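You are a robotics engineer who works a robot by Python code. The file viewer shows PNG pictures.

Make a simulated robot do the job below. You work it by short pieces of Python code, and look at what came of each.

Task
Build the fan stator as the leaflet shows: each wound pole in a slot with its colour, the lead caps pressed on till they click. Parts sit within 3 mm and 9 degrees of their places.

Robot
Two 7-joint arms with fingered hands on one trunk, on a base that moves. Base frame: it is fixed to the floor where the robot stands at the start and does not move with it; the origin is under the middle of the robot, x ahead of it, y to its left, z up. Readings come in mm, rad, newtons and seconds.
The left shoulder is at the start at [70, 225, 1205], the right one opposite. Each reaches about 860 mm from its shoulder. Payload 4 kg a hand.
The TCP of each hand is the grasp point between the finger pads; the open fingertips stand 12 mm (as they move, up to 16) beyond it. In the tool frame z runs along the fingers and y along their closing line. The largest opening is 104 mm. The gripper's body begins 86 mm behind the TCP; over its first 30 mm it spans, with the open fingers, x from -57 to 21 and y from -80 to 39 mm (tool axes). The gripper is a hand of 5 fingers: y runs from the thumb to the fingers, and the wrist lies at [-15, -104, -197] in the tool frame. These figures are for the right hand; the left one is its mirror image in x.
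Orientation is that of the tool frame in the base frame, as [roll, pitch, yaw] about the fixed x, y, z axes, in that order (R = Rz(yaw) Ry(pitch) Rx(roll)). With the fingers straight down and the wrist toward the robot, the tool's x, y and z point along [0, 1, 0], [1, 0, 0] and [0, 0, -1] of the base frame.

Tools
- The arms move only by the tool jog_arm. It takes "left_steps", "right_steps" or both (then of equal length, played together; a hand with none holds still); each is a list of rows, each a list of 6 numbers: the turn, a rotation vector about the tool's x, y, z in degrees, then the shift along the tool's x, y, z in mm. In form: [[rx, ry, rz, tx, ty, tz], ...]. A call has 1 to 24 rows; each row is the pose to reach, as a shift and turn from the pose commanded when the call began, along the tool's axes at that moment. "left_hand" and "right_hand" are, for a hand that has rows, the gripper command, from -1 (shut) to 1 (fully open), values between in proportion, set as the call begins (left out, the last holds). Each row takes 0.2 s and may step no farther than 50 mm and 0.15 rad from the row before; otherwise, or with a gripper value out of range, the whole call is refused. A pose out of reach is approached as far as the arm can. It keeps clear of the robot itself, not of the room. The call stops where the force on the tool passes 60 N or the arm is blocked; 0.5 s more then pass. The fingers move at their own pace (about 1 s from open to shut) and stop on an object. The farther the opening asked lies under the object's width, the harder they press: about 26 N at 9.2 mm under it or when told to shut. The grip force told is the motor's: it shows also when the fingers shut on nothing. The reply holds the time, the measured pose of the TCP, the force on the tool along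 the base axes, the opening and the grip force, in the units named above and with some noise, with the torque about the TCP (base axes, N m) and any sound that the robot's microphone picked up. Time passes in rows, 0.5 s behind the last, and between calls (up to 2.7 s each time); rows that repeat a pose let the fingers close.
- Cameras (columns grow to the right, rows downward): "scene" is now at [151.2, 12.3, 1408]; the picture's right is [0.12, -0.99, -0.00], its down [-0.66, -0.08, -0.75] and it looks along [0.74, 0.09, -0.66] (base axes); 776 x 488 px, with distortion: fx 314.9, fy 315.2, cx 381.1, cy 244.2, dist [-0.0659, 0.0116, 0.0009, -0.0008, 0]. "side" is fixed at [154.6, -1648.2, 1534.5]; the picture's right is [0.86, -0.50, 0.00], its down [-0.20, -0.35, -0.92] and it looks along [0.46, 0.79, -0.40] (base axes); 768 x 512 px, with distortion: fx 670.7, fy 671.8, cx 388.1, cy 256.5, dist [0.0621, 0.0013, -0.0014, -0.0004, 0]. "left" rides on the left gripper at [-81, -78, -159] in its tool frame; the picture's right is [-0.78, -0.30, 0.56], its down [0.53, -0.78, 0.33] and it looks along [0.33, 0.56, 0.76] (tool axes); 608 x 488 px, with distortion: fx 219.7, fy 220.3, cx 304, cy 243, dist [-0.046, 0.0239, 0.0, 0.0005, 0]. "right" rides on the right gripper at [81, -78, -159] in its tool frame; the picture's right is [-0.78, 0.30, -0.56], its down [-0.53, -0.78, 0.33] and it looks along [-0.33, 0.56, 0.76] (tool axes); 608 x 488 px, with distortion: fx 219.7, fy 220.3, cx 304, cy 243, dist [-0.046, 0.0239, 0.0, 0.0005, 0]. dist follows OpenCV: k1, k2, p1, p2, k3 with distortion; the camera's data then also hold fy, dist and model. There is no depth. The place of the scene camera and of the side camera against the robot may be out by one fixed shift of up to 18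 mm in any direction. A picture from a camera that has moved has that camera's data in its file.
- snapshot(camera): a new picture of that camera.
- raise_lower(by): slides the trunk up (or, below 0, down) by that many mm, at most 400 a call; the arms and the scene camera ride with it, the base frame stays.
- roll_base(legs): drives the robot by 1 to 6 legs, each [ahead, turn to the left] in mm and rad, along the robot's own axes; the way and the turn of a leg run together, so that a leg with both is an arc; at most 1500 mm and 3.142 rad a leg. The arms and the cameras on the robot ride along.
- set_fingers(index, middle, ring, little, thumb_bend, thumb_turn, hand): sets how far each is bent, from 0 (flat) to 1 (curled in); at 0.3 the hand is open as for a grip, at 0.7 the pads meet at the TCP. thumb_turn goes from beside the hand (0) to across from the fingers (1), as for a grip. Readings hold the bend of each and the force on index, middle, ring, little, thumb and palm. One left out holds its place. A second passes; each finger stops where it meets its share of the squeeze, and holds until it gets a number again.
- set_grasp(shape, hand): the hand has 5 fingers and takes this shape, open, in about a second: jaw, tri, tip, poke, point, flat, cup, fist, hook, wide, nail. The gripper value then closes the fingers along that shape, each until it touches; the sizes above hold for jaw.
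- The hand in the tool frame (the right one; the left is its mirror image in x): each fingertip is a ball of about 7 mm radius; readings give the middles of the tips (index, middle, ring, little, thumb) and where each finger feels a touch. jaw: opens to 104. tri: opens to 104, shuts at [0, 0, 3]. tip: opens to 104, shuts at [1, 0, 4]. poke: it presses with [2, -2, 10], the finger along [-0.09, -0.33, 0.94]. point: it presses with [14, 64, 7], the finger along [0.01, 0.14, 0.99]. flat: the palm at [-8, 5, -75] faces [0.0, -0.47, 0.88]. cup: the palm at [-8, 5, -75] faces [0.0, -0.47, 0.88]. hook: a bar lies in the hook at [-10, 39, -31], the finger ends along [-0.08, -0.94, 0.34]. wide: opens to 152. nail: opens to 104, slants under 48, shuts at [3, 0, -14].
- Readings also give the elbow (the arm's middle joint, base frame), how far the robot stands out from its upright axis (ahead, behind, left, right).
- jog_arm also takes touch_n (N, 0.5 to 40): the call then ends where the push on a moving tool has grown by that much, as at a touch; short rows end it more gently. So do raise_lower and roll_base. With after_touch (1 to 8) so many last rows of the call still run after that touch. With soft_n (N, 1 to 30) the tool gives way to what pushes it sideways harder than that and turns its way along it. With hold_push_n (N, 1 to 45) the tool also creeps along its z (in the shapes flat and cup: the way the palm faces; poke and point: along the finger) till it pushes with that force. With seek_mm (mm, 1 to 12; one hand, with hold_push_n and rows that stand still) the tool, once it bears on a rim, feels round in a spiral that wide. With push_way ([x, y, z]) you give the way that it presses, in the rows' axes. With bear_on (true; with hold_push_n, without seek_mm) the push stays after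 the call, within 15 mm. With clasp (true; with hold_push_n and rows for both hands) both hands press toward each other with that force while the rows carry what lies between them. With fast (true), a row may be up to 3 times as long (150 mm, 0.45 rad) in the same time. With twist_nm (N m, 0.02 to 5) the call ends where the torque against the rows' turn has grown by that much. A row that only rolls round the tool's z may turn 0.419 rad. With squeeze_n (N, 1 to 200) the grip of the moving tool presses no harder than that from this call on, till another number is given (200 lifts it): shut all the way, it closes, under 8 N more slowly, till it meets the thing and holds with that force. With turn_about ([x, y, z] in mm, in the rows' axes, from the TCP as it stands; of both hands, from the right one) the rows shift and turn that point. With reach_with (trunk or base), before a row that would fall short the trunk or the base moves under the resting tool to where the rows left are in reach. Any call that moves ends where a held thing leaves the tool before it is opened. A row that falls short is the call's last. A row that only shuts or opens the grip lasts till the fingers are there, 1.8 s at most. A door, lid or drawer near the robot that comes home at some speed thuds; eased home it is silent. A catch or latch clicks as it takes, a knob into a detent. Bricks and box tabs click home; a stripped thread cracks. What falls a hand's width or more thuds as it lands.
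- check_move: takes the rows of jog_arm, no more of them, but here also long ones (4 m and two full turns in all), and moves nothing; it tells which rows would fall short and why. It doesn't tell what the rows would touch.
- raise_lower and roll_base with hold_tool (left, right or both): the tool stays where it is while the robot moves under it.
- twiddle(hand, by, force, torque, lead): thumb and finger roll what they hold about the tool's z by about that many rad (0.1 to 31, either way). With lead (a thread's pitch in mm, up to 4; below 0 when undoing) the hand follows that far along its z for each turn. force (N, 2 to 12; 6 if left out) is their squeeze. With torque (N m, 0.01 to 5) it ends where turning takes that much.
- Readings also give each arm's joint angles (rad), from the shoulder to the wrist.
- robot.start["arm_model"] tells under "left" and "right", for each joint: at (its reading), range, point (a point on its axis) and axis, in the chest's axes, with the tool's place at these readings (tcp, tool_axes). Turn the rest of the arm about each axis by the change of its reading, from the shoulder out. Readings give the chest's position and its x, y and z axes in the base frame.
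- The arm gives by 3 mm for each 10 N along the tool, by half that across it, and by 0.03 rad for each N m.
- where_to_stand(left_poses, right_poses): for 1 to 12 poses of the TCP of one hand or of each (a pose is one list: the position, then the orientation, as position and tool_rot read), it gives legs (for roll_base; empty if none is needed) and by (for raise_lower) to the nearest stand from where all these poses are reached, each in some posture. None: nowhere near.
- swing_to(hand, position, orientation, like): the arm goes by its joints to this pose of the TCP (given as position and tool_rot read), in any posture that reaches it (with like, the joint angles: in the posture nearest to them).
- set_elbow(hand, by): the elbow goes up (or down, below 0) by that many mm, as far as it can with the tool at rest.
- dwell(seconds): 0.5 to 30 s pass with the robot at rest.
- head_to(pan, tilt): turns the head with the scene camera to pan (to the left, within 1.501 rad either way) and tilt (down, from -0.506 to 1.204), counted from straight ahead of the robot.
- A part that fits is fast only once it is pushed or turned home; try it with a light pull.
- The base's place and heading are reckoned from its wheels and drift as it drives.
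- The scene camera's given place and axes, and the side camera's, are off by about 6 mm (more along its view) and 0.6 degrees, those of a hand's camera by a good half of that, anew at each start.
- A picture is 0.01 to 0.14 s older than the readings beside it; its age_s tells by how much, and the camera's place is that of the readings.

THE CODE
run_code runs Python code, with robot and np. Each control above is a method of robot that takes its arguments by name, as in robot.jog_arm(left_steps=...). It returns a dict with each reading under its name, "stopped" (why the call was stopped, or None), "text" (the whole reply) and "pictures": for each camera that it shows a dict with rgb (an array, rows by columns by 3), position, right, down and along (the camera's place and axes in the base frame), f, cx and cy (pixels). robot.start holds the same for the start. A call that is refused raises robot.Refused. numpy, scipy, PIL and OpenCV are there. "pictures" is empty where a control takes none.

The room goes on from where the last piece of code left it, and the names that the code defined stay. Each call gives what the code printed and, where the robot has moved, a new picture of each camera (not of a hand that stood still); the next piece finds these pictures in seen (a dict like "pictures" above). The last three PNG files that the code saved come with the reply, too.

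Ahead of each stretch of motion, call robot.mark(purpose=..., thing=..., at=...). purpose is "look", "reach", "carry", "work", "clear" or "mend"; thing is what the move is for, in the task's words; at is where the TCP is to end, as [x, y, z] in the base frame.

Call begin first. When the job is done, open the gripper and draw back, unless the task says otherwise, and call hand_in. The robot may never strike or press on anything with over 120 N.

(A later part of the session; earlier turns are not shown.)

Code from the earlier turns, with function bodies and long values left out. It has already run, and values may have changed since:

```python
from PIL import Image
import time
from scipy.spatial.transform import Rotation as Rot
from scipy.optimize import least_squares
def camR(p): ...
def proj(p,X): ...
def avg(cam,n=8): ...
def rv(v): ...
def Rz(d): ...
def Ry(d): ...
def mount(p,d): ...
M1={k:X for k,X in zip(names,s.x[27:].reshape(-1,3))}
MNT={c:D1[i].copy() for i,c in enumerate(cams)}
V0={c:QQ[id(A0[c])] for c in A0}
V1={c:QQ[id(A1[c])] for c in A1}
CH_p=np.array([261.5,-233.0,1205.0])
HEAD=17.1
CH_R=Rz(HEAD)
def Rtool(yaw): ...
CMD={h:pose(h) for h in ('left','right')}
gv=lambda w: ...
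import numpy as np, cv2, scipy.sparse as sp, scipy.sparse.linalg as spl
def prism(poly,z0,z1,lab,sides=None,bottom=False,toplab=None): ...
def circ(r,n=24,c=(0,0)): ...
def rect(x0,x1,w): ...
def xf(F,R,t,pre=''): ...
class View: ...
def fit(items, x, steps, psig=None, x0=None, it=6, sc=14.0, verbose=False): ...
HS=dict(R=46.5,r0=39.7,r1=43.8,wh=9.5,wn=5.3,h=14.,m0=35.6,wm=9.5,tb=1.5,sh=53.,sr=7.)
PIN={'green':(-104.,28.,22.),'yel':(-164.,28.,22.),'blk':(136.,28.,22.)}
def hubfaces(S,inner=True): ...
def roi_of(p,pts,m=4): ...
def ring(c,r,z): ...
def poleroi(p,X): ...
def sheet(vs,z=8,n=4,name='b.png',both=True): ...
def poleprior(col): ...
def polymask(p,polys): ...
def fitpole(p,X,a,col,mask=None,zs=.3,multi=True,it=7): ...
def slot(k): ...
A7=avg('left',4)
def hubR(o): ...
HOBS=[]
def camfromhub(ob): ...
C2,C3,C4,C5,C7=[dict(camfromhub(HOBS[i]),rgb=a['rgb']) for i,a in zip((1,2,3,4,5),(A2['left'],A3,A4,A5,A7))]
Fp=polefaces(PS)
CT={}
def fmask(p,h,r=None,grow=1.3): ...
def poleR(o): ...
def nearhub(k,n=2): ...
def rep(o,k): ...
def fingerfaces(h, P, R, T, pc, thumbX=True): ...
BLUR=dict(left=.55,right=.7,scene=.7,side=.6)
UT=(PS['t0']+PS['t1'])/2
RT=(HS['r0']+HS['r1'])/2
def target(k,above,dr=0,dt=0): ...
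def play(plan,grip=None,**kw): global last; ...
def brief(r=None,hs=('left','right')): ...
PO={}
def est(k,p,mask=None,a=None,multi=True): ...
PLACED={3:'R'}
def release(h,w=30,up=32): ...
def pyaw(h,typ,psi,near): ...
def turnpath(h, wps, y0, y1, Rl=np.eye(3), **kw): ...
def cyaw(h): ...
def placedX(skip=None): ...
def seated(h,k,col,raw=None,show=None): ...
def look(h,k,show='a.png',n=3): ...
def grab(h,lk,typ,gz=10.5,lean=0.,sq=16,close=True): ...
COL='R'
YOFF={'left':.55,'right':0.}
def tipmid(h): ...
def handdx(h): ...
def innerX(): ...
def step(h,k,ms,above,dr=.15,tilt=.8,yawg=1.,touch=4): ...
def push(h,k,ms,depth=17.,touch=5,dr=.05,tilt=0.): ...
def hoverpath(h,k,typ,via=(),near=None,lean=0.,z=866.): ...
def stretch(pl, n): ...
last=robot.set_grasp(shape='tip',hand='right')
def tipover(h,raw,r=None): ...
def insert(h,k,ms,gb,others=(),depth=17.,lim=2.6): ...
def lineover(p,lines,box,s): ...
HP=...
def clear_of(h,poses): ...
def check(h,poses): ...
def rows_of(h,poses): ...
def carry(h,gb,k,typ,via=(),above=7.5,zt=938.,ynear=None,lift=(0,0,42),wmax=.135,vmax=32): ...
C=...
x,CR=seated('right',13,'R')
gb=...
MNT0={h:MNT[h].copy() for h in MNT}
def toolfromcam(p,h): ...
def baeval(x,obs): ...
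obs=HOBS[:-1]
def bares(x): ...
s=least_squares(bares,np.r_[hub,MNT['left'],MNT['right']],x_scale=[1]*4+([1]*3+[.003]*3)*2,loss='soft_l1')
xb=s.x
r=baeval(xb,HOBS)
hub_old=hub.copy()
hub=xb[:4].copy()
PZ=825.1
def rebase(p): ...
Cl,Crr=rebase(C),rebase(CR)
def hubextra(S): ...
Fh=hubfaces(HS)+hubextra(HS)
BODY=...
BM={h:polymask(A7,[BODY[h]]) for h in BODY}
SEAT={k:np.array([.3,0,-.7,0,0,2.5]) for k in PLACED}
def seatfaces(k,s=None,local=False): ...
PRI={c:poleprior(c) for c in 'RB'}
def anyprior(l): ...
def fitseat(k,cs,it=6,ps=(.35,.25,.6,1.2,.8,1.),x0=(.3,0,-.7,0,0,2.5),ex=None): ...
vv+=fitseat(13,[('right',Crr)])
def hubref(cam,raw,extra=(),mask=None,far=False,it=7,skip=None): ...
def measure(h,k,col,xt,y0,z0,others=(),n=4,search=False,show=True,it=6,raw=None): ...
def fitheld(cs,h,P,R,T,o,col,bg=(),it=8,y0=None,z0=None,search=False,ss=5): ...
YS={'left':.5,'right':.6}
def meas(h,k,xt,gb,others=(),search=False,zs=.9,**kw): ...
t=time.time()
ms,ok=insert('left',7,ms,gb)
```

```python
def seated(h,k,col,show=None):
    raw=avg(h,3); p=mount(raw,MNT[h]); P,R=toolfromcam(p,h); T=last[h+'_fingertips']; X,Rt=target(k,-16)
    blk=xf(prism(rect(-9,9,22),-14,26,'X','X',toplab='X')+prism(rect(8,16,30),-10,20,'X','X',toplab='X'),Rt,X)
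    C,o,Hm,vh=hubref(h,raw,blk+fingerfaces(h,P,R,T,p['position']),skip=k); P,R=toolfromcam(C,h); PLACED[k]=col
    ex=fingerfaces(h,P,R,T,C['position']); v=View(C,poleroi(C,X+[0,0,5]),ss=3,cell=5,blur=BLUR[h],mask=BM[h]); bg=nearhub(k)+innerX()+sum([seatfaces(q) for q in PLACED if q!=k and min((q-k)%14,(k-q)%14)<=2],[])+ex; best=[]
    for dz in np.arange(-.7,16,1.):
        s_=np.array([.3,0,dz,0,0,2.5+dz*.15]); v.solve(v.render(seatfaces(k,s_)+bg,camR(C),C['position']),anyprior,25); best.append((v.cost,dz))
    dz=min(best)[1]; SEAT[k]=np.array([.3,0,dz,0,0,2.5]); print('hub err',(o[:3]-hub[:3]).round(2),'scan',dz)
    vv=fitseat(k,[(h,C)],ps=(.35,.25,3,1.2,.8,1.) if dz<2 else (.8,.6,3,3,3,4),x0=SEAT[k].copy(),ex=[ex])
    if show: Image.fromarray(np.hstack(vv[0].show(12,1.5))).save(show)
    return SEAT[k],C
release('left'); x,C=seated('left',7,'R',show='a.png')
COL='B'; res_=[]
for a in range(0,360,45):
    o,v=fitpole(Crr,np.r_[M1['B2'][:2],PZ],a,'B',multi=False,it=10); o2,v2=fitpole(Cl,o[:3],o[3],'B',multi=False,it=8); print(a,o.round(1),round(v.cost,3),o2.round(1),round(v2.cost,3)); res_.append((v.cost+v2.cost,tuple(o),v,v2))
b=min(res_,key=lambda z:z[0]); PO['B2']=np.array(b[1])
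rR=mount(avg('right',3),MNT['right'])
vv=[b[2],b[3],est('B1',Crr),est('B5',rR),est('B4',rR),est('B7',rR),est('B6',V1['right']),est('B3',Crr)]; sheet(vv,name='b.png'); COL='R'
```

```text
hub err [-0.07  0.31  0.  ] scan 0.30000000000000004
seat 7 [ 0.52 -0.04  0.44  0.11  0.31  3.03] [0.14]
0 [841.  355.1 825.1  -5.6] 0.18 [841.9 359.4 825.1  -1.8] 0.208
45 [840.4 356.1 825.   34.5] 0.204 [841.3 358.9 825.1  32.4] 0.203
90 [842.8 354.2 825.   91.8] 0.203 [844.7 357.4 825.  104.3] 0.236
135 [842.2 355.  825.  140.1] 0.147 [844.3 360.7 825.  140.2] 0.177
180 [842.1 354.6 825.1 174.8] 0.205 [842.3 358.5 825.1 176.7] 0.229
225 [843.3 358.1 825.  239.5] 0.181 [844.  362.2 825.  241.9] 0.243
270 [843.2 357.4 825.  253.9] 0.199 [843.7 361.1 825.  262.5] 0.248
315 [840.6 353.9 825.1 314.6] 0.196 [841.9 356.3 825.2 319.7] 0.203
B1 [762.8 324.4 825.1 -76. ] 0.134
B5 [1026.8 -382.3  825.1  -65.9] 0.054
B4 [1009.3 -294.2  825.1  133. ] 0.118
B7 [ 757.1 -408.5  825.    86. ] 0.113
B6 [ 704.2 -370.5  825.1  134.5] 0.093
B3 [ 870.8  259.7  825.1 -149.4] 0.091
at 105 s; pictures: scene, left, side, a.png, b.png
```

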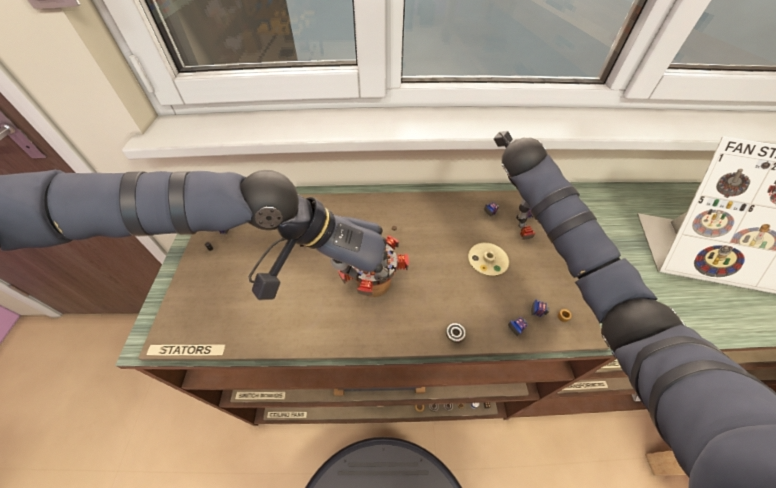

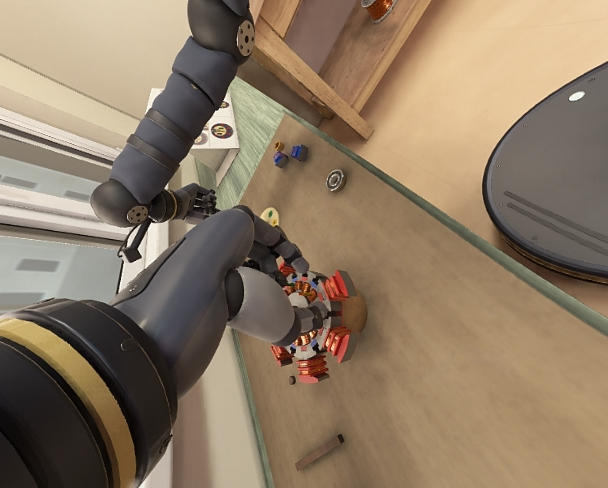

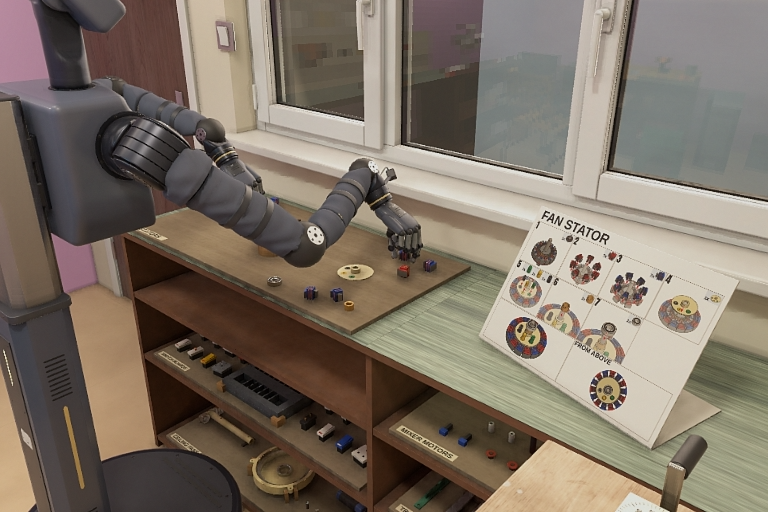

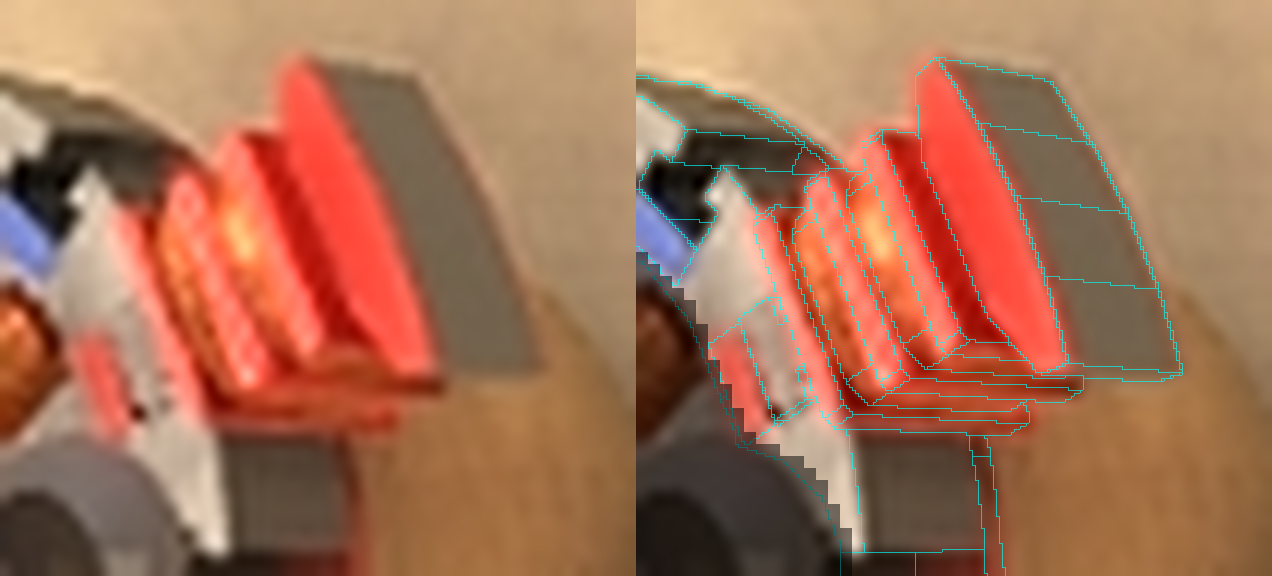

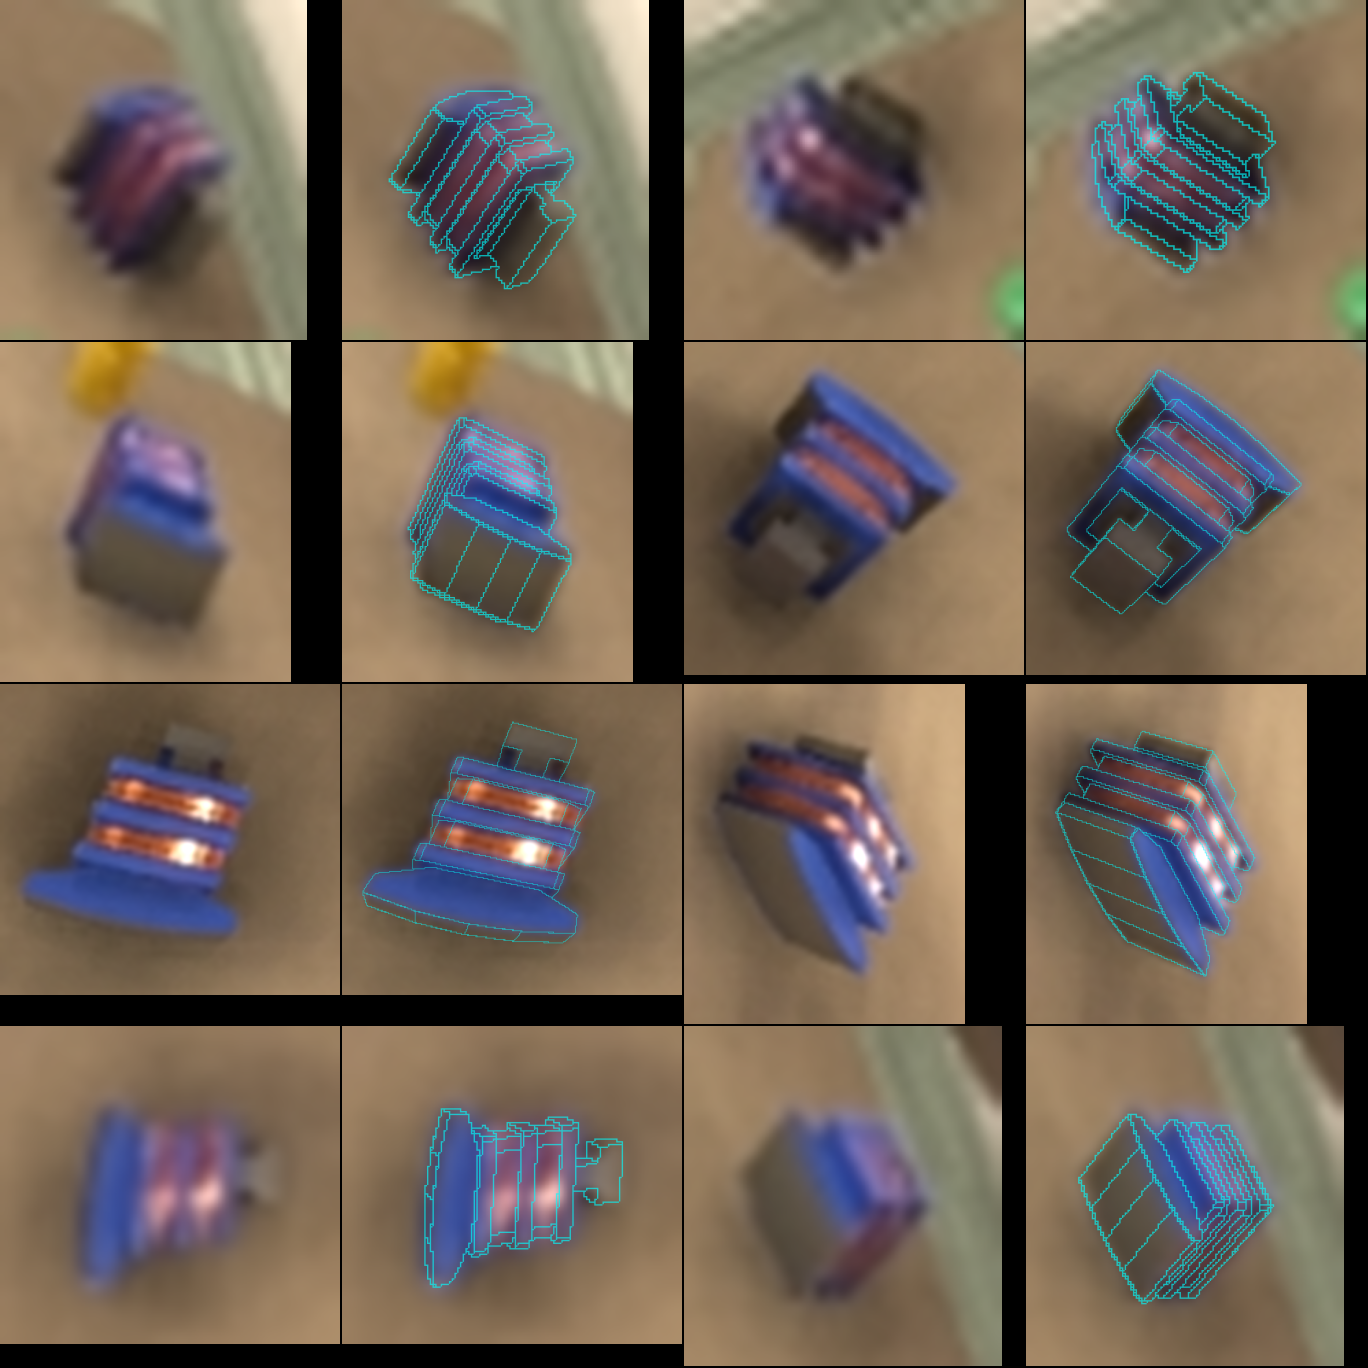

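```python
PO['B2']=np.array([843.5,359.5,PZ,140.]); PO['B1']=np.array([763,326.5,PZ,-72.]); PO['B3']=np.array([872,262.5,PZ,-150.]); PO['B5']=np.array([1025,-383.5,PZ,-66.])
pL=hoverpath('left','B2','A',via=[(650,0,940),(720,240,915)],lean=-12,z=858,near=40)
lk=look('right','R7',show='b.png')
if pL and lk['cost']<.25:
    robot.mark(purpose='reach',thing='blue wound pole',at=[float(PO['B2'][0]),float(PO['B2'][1]),837.0])
    play({'left':pL},{'left':gv(34)}); brief(hs=['left'])
    gb=grab('right',lk,'A',gz=11.8,sq=10)
    if gb:
        xt=carry('right',gb,9,'A',via=[(800,-250,915)],ynear=-30)
        if xt is not None: ms=meas('right',9,xt,gb,search=True)
```

```text
clearance sill, shaft (2.1, 38.1)
left B2 yaw 50 18 TOO CLOSE every row is in reach
left fingertips at the last pose, as now bent (base frame): [[857.0, 378.0, 854.0], [825.0, 371.0, 903.0], [810.0, 381.0, 910.0], [800.0, 387.0, 913.0], [828.0, 344.0, 855.0]]
R7 was [ 952.4 -380.9  825.  -150.6] now [ 955.09 -378.96  824.75 -152.47] cost 0.056 tool [ 953.1 -380.7  862.5]
at 105 s; pictures: scene, side, b.png
```

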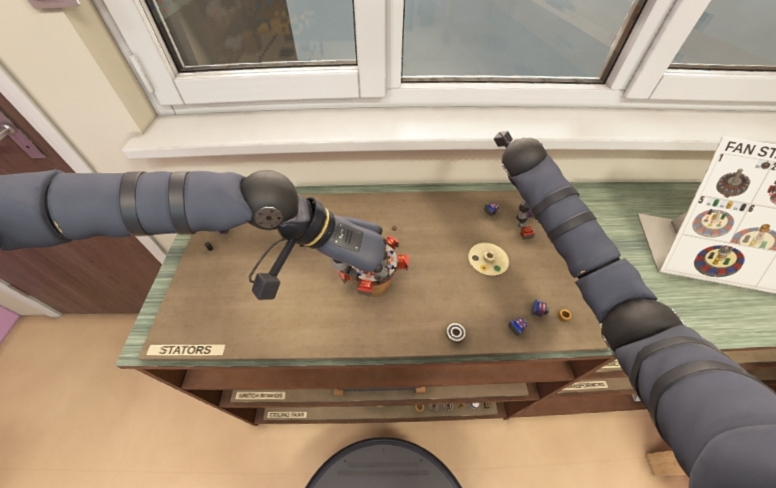

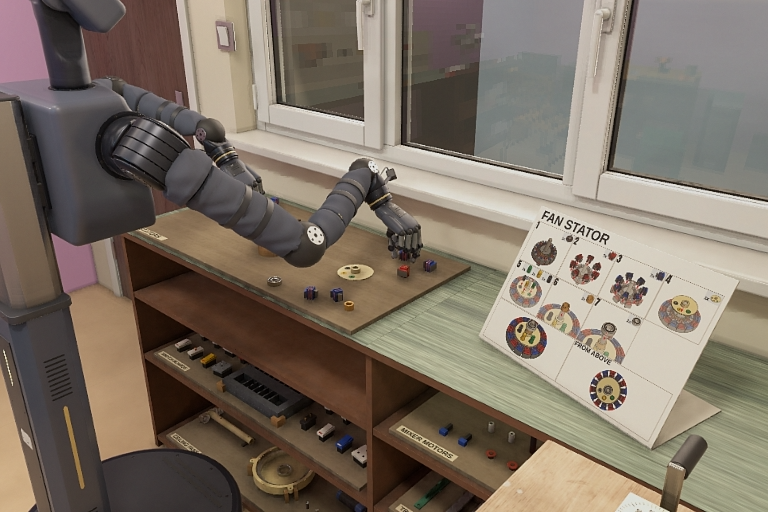

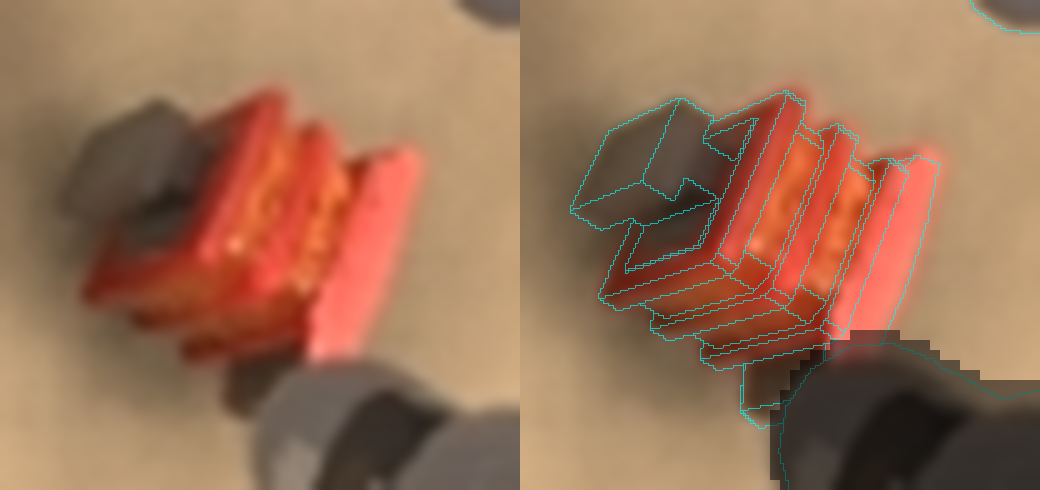

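```python
def sillpts(n0,sl,z,ys): return np.array([CH_p*[1,1,0]+CH_R@[n0+sl*y,y,z] for y in ys])
VS=[('C7',rebase(C7),(-200,60)),('Cl',Cl,(-50,560)),('V1l',V1['left'],(-250,150)),('Crr',Crr,(380,600)),('scene',V1['scene'],(-500,330)),('side',V0['side'],(-500,560)),('C5',rebase(C5),(-100,200)),('C2',rebase(C2),(-100,200))]
def edgescore(x,ret=False):
    tot=0
    for nm,p,(y0,y1) in VS:
        ys=np.linspace(y0,y1,80); uv=proj(p,sillpts(*x,ys)); t=np.gradient(uv,axis=0); t/=np.linalg.norm(t,axis=1,keepdims=True); nr=np.c_[-t[:,1],t[:,0]]
        up=proj(p,sillpts(x[0]+1,x[1],x[2]+1,ys))-uv; nr*=np.sign((nr*up).sum(1))[:,None]
        G=p['rgb'].astype(np.float32)[...,2]; f=lambda q:cv2.remap(G,q[:,:1].astype(np.float32),q[:,1:].astype(np.float32),cv2.INTER_LINEAR,borderMode=cv2.BORDER_REPLICATE).ravel()
        tot+=np.median(f(uv+nr*1.)-f(uv-nr*1.))
    return tot
best=max((edgescore((n0,sl,z)),n0,sl,z) for n0 in np.arange(755,790,2.) for sl in (-.03,-.02,-.01,0) for z in np.arange(938,962,2.)); print(best)
from scipy.optimize import minimize
s=minimize(lambda x:-edgescore((x[0],x[1]/300,x[2])),[best[1],best[2]*300,best[3]],method='Nelder-Mead',options=dict(initial_simplex=np.array([best[1],best[2]*300,best[3]])+np.vstack([np.zeros(3),np.eye(3)*1.5]))); SILL=(s.x[0],s.x[1]/300,s.x[2]); print(SILL,-s.fun)
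ims=[]
for nm,p,(y0,y1) in VS[:4]:
    im=np.clip(p['rgb'],0,255).astype(np.uint8).copy()
    for u in proj(p,sillpts(*SILL,np.linspace(y0,y1,25))): cv2.circle(im,tuple(u.round().astype(int)),1,(255,0,0),-1)
    ims.append(im)
Image.fromarray(np.vstack([np.hstack(ims[:2]),np.hstack(ims[2:])])).save('a.png')
```

```text
(np.float32(317.70255), np.float64(767.0), -0.01, np.float64(952.0))
(np.float64(766.4216398415981), np.float64(-0.012264725786091163), np.float64(952.0510555150196)) 324.3883361816406
at 105 s; pictures: a.png
```

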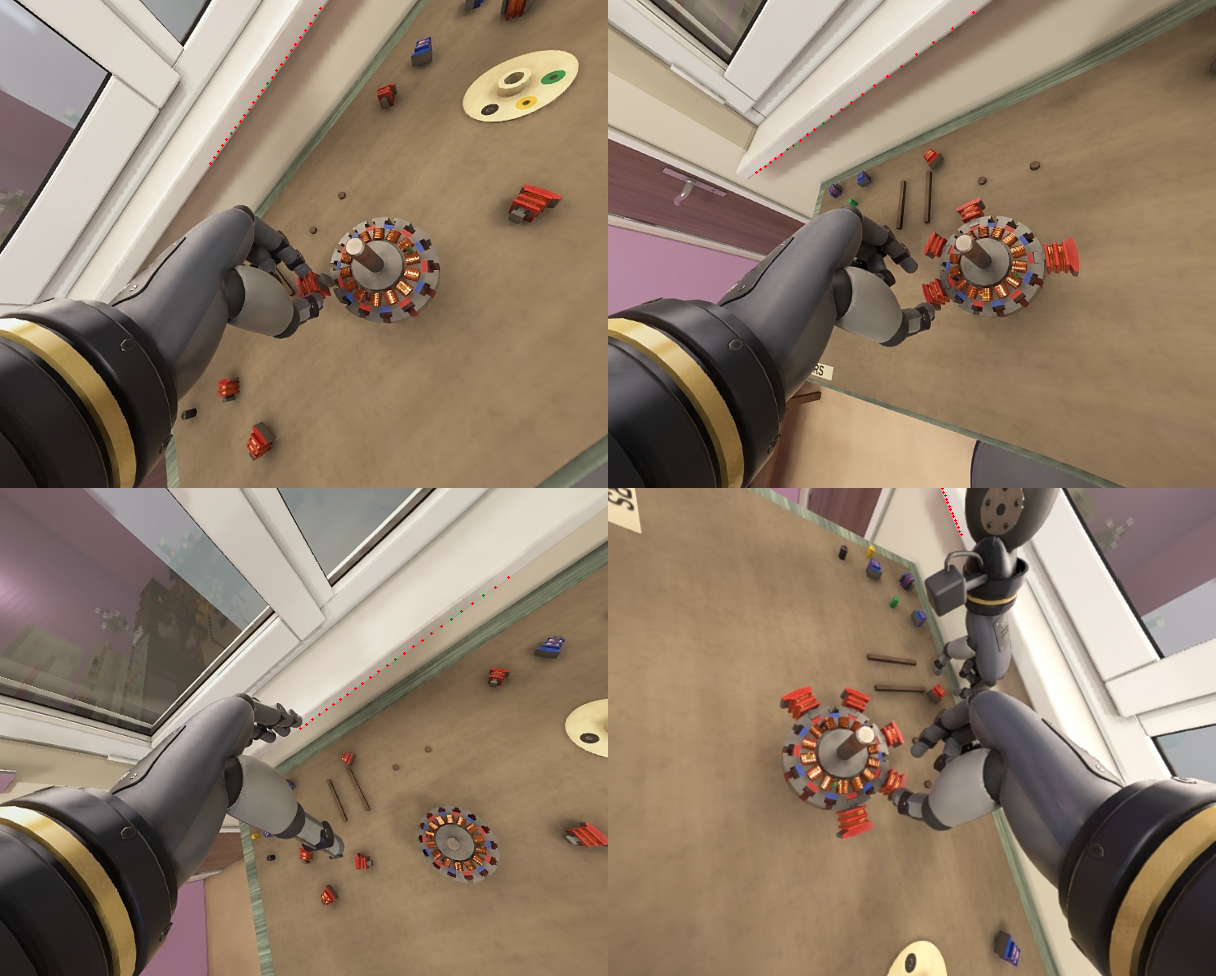

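```python
def clear_of(h,poses):
    ds=[];dh=[]
    for p,R in poses:
        q=HP[:,:3]*[1 if h=='right' else -1,1,1]; X=p+q@R.T; n_=(X-CH_p)@CH_R[:,0]; y_=(X-CH_p)@CH_R[:,1]
        ds.append((np.hypot(np.maximum(SILL[0]+SILL[1]*y_-n_,0),np.maximum(np.maximum(951-X[:,2],X[:,2]-980),0))-HP[:,3]).min())
        dh.append((np.hypot(np.maximum(np.hypot(*(X[:,:2]-hub[:2]).T)-7.5,0),np.maximum(X[:,2]-948.,0))-HP[:,3]).min())
    return round(float(min(ds)),1),round(float(min(dh)),1)
for ln in (0,-12,-20,-28): print(ln,[clear_of('left',[(np.r_[PO['B2'][:2],z],Rtool(50)@Ry(ln))]) for z in (837,856,866)])
for ln in (15,22,30): print('B3',ln,[clear_of('left',[(np.r_[PO['B3'][:2],z],Rtool(-60)@Ry(ln))]) for z in (837,856,866)])
def hoverpath(h,k,typ,via=(),near=None,lean=0.,z=864.,rise=42):
    o=PO[k]; y=pyaw(h,typ,o[3],(HEAD+(-40 if h=='left' else 40)) if near is None else near); g=np.r_[o[:2],z]; prev=np.array(via[-1]) if len(via) else CMD[h][0]
    d=prev[:2]-g[:2]; L=np.linalg.norm(d); wps=list(via)+([np.r_[g[:2]+d/L*min(50,L*.4),z+rise]] if L>60 else [])+[g]
    pl=turnpath(h,wps,cyaw(h),y,Ry(lean),vmax=38,wmax=.14,blend=20); t=check(h,pl)['text']; print(h,k,'yaw',round(y),len(pl),t.split('\n')[0] if t.startswith('every') else t)
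    return pl if t.startswith('every') else None
pL=hoverpath('left','B2','A',via=[(650,0,940),(720,270,905)],lean=-20,z=857,near=40,rise=14)
if pL:
    robot.mark(purpose='reach',thing='blue wound pole',at=[float(PO['B2'][0]),float(PO['B2'][1]),837.0])
    play({'left':pL},{'left':gv(34)}); brief(hs=['left'])
    lk=look('right','R7',show='b.png')
    gb=grab('right',lk,'A',gz=11.8,sq=10) if lk['cost']<.25 else None
    if gb:
        xt=carry('right',gb,9,'A',via=[(800,-250,915)],ynear=-30)
        if xt is not None: ms=meas('right',9,xt,gb,search=True)
```

```text
0 [(13.3, 312.0), (-5.0, 315.2), (-11.6, 317.3)]
-12 [(15.8, 326.4), (0.3, 330.2), (-1.8, 332.6)]
-20 [(20.5, 337.6), (6.9, 341.5), (4.7, 343.9)]
-28 [(27.1, 349.6), (14.2, 353.5), (11.2, 355.9)]
B3 15 [(6.1, 300.7), (-3.1, 300.7), (-3.1, 300.7)]
B3 22 [(12.9, 292.8), (8.8, 292.8), (8.8, 292.8)]
B3 30 [(25.0, 284.5), (22.6, 284.5), (15.0, 284.5)]
  clearance sill, shaft (6.5, 38.4)
left B2 yaw 50 19 every row is in reach
t 109.3 left [842.4 362.3 858.1] yaw 50.3 F [0.6, -0.1, 0.3] w 35.0 g 0.1 tips [-0.9, 25.5, 3.7] [0.4, -25.5, 3.9]
R7 was [ 955.1 -379.   824.8 -152.5] now [ 954.93 -379.03  824.7  -152.25] cost 0.058 tool [ 953.2 -380.3  862.7]
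before closing, pole in tool [ 1.09  0.65 12.62] wanted [ 1.3 -0.2 11.8] cost 0.069
t 111.9 right [ 953.8 -379.4  840.1] yaw -62.0 F [1.2, -0.3, -0.6] w 16.5 g 9.5 tips [0.1, 15.4, 3.6] [0.5, -14.3, 1.5]
  clearance sill, shaft (66.3, 52.1)
15 rows
t 115.6 right [ 696.2 -117.8  923. ] yaw -34.9 F [-0.5, 0.0, -1.2] w 16.2 g 9.9 tips [0.5, 14.4, 3.8] [0.5, -14.3, 1.5]
in tool [ 1.82 -1.1  12.62] tipmid 0.0 sd [0.32 0.31 0.58 0.85 1.03 0.75] cost [0.197]
hub err [ 0.34  0.98 -1.13  0.05 -0.24 -0.19] sd [0.03 0.03 0.08] tool-cmd [-1.1 -0.3 -0.7]
tenon foot: radial 0.02 tang -1.61 above 8.69 | yaw -1.7 roll -0.4 pitch 3.4
at 116 s; pictures: scene, right, left, side, b.png, a.png
```

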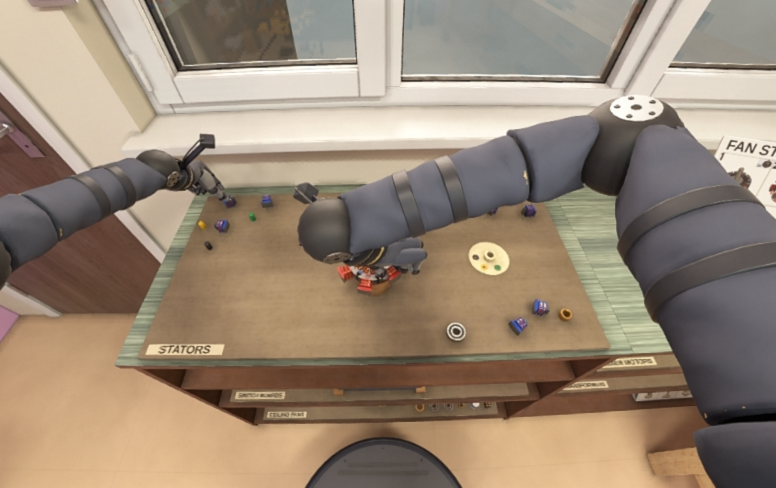

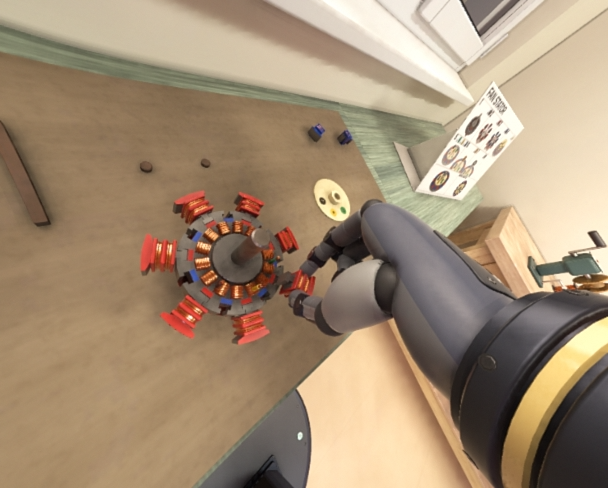

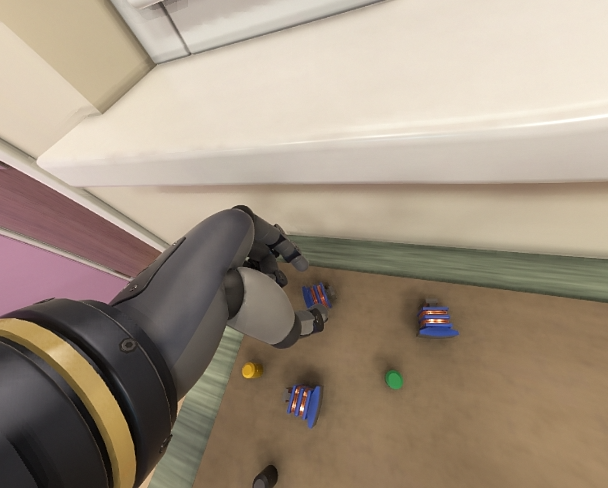

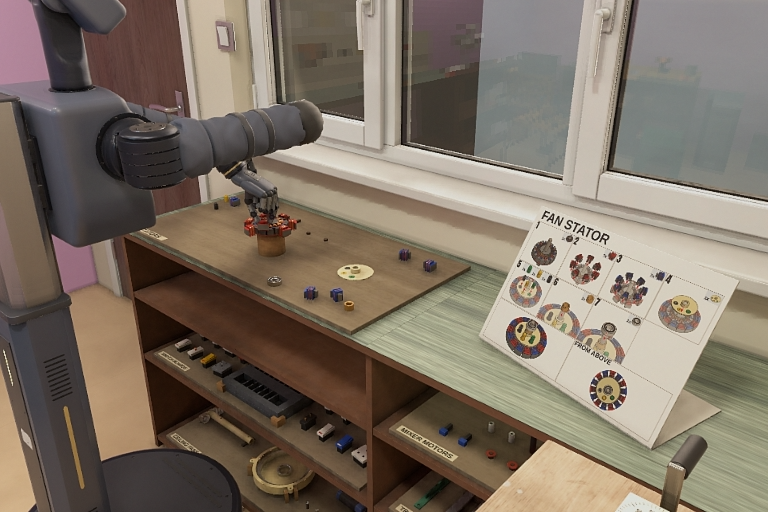

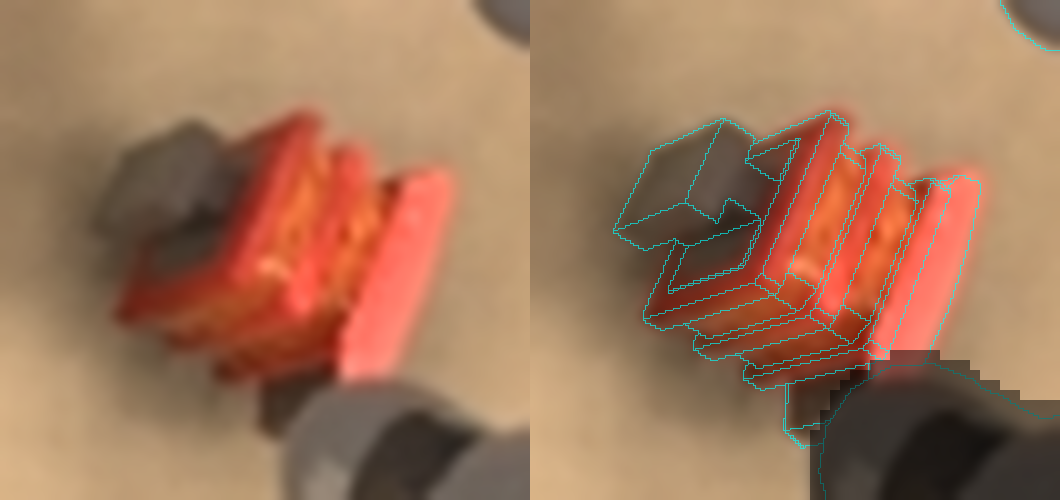

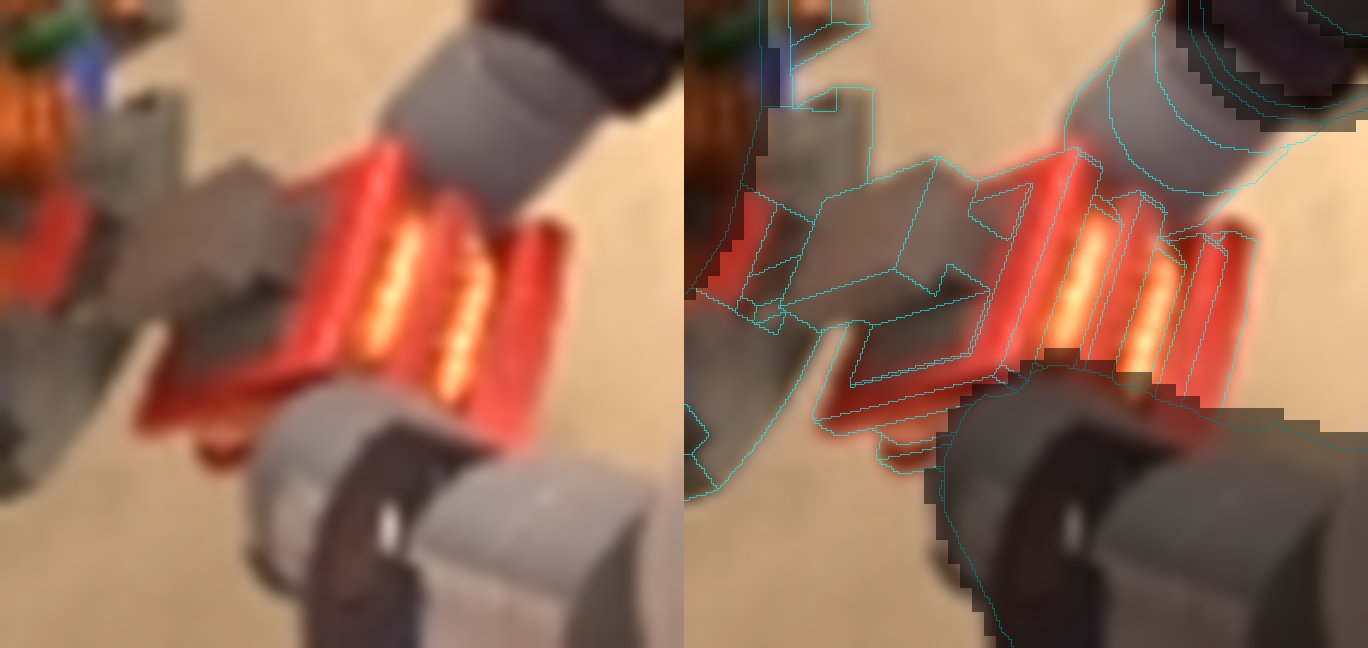

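```python
ms,ok=insert('right',9,ms,gb); print(ok)
if ok:
    release('right'); x,CR=seated('right',9,'R')
    for k in (7,5,3,1): fitseat(k,[('right',CR)],ps=(.35,.25,1.5,1.2,.8,1.))
    THING='blue wound pole'; COL='B'
    pR=hoverpath('right','B7','B',via=[(690,-170,932)],lean=-15,near=0)
    if pR:
        robot.mark(purpose='reach',thing=THING,at=[float(PO['B7'][0]),float(PO['B7'][1]),838.0])
        play({'right':pR},{'right':gv(34)}); brief(hs=['right'])
        lk=look('left','B2',show='b.png')
```

```text
t 116.7 right [ 699.2 -118.9  916.2] yaw -33.2 F [0.0, -0.2, -1.3] w 16.2 g 9.7 tips [0.5, 14.4, 3.8] [0.5, -14.3, 1.5]
in tool [ 1.64 -1.   13.09] tipmid 0.0 sd [0.34 0.33 0.61 0.9  1.05 0.86] cost [0.194]
hub err [-0.1   0.54 -0.51  0.13 -0.2  -0.29] sd [0.03 0.03 0.07] tool-cmd [-1.  -0.9 -0.9]
tenon foot: radial 1.31 tang 0.69 above 0.97 | yaw -0.3 roll 0.6 pitch -1.4
t 118.5 right [ 698.8 -117.7  914.1] yaw -33.2 F [-0.5, -0.1, -0.4] w 16.3 g 10.0 tips [0.5, 14.4, 3.8] [0.5, -14.3, 1.5]
STOPPED: stopped in row 7 (right hand): the force on the tool changed by as much as was asked; the commanded pose now lies on the row's line, as far along as t
commanded foot height -1.1
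in tool [ 1.69 -0.94 12.78] tipmid 0.0 sd [0.35 0.33 0.6  0.89 1.07 0.91] cost [0.182]
hub err [ 0.32  0.17 -0.16  0.07 -0.11 -0.3 ] sd [0.03 0.03 0.07] tool-cmd [-1.3 -1.  -2.5]
tenon foot: radial 0.16 tang -0.28 above -2.20 | yaw 0.7 roll 0.9 pitch -0.4
False
at 118 s; pictures: scene, right, side, a.png
```

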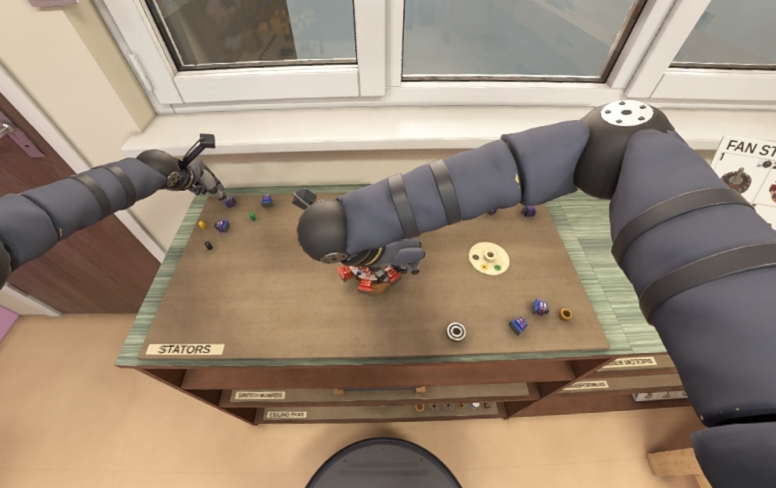

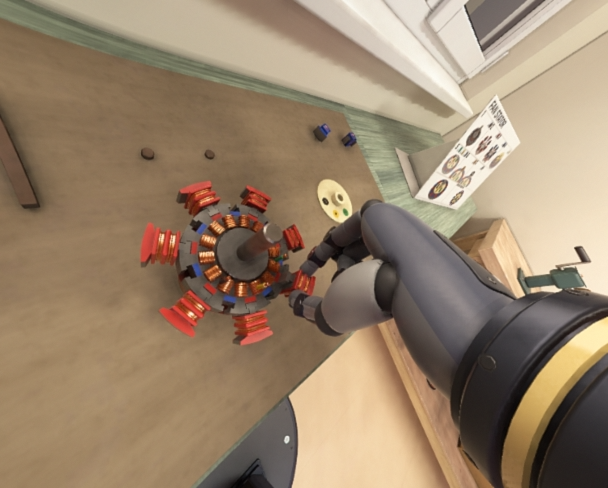

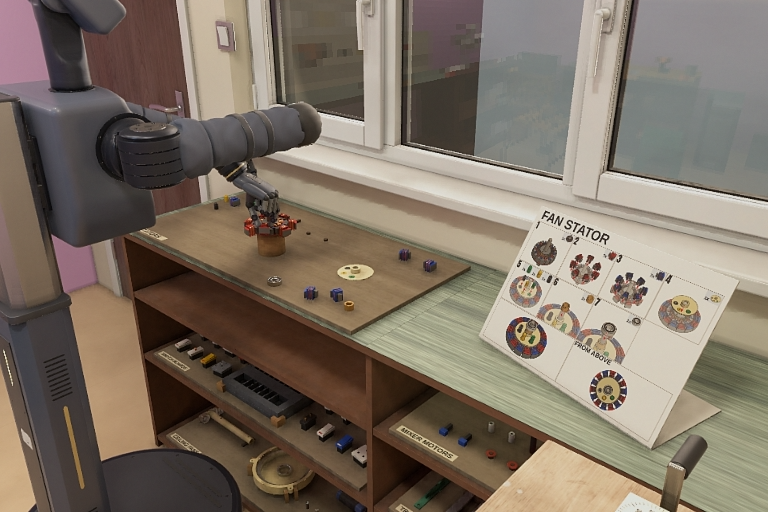

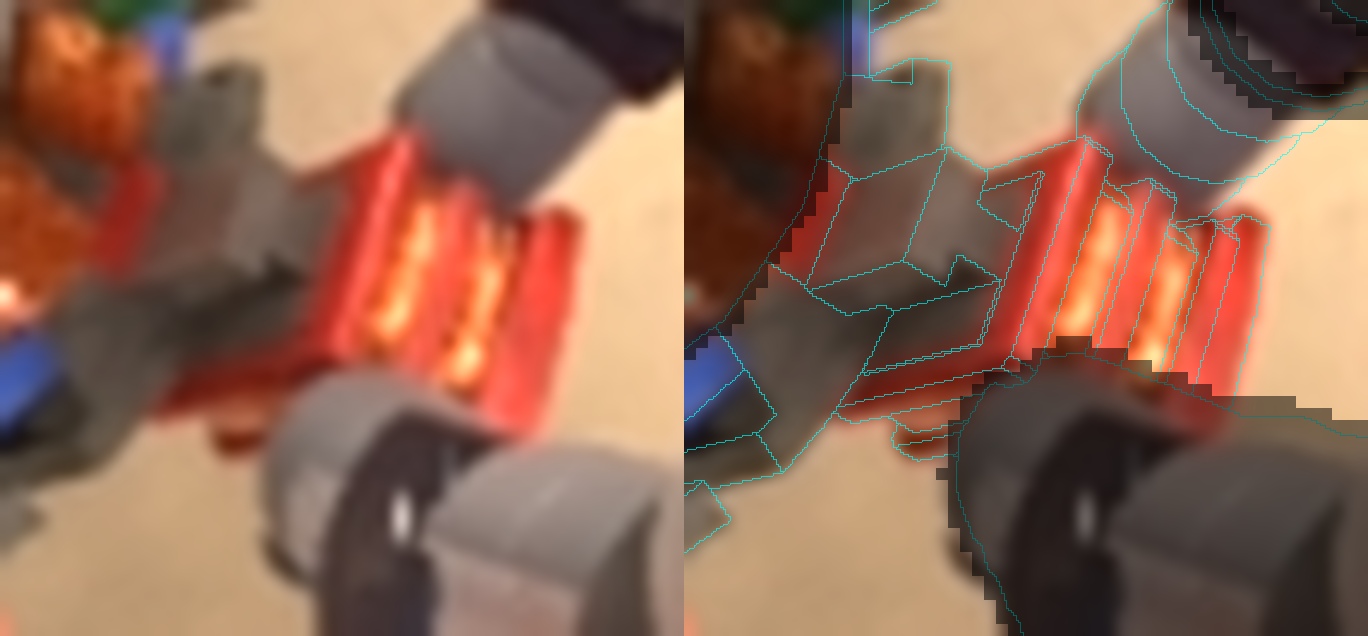

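```python
hh=push('right',9,ms,touch=6); ms=meas('right',9,ms['x'].copy(),gb); ok=ms['d'][2]<-14.2; print(ok)
```

```text
t 120.1 right [ 700.4 -119.   899. ] yaw -33.5 F [0.0, -0.3, 1.0] w 16.4 g 9.9 tips [0.5, 14.4, 3.8] [0.0, -14.9, 3.3]
commanded foot height -17.0
in tool [ 1.99 -1.13 12.53] tipmid -0.2 sd [0.42 0.37 0.65 1.2  1.4  1.1 ] cost [0.15]
hub err [ 0.21 -0.46 -0.4   0.05 -0.16 -0.29] sd [0.03 0.02 0.06] tool-cmd [-1.2 -1.5 -1.6]
tenon foot: radial -0.43 tang -0.09 above -14.90 | yaw 0.2 roll -0.9 pitch 3.4
True
at 120 s; pictures: scene, right, side, a.png
```

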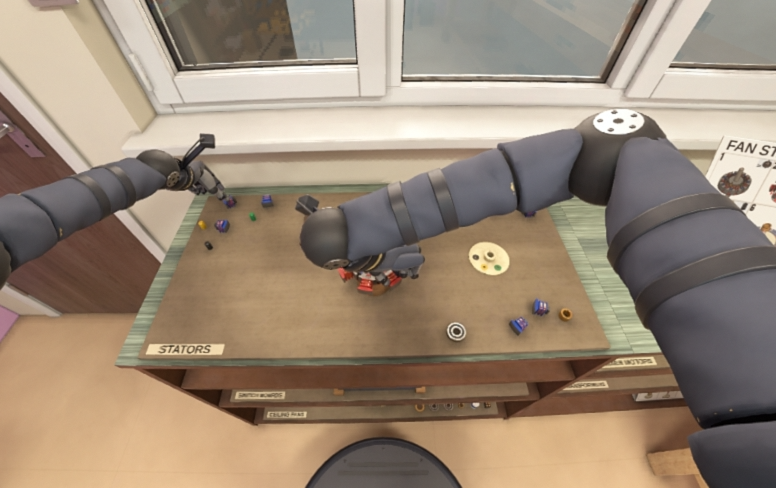

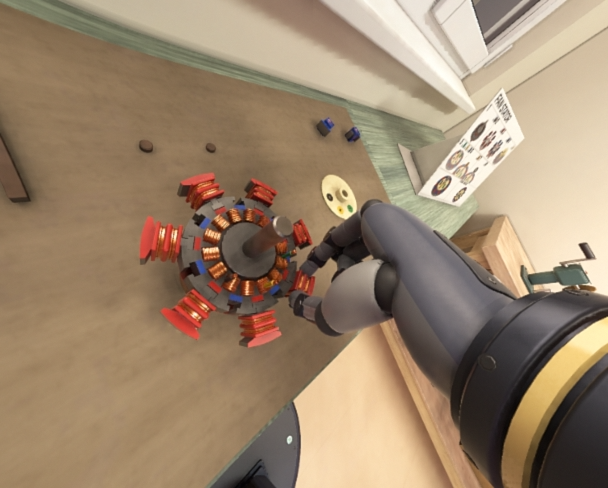

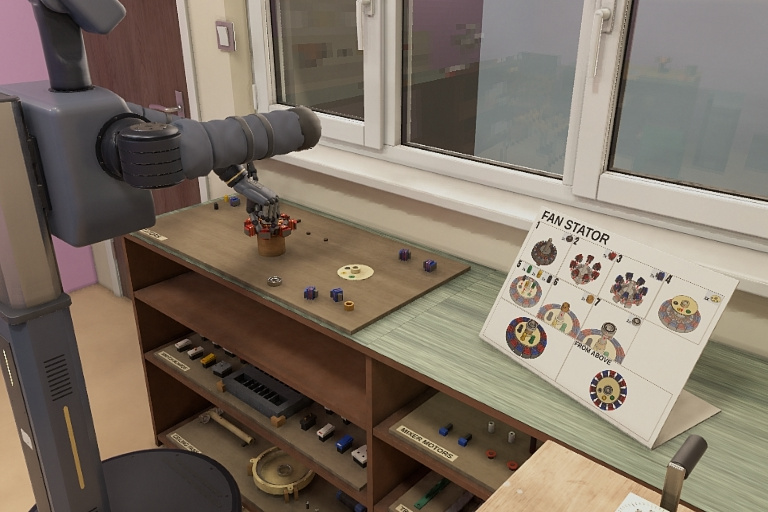

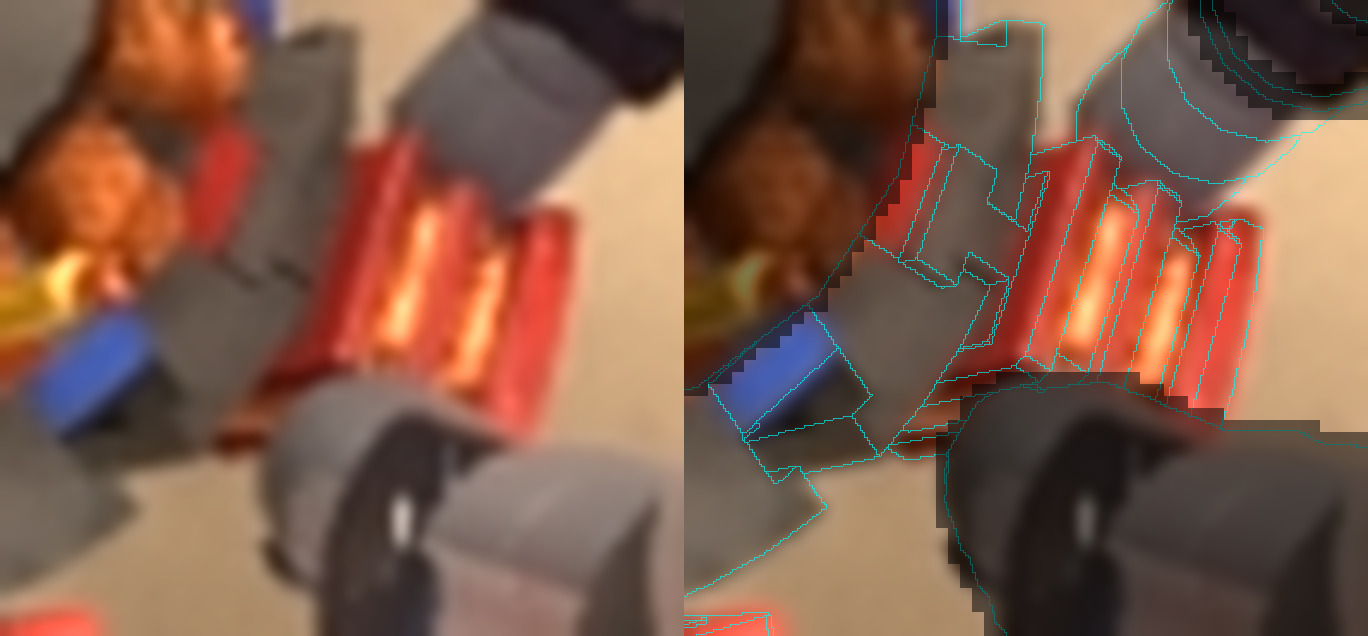

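```python
release('right'); x,CR=seated('right',9,'R')
for k in (7,5,3,1): fitseat(k,[('right',CR)],ps=(.35,.25,1.5,1.2,.8,1.))
THING='blue wound pole'; COL='B'
pR=hoverpath('right','B7','B',via=[(690,-170,932)],lean=-15,near=0)
if pR:
    robot.mark(purpose='reach',thing=THING,at=[float(PO['B7'][0]),float(PO['B7'][1]),838.0])
    play({'right':pR},{'right':gv(34)}); brief(hs=['right']); print(last['right_elbow'])
    lk=look('left','B2',show='b.png')
```

```text
hub err [ 1.08 -0.95  0.04] scan 0.30000000000000004
seat 9 [ 0.17  0.06  0.1   0.57 -0.26  2.41] [0.13]
seat 7 [ 0.46 -0.13  0.35 -0.22  0.53  1.79] [0.15]
seat 5 [ 0.39 -0.1   0.53 -0.05 -0.02  2.69] [0.19]
seat 3 [ 0.29  0.07 -0.97 -0.07 -0.21  1.98] [0.17]
seat 1 [ 0.38  0.08 -0.66  0.16  0.    2.73] [0.11]
  clearance sill, shaft (282.0, 67.5)
right B7 yaw -4 10 every row is in reach
t 124.1 right [ 757.5 -408.1  863.7] yaw -3.8 F [-0.3, 0.5, 0.7] w 33.9 g 0.1 tips [0.3, 23.8, 4.1] [0.0, -25.2, 3.5]
[646.1, -638.4, 1198.7]
B2 was [843.5 359.5 825.1 140. ] now [843.23 357.03 825.17 137.85] cost 0.084 tool [841.7 361.1 854.7]
at 124 s; pictures: scene, right, side, b.png
```

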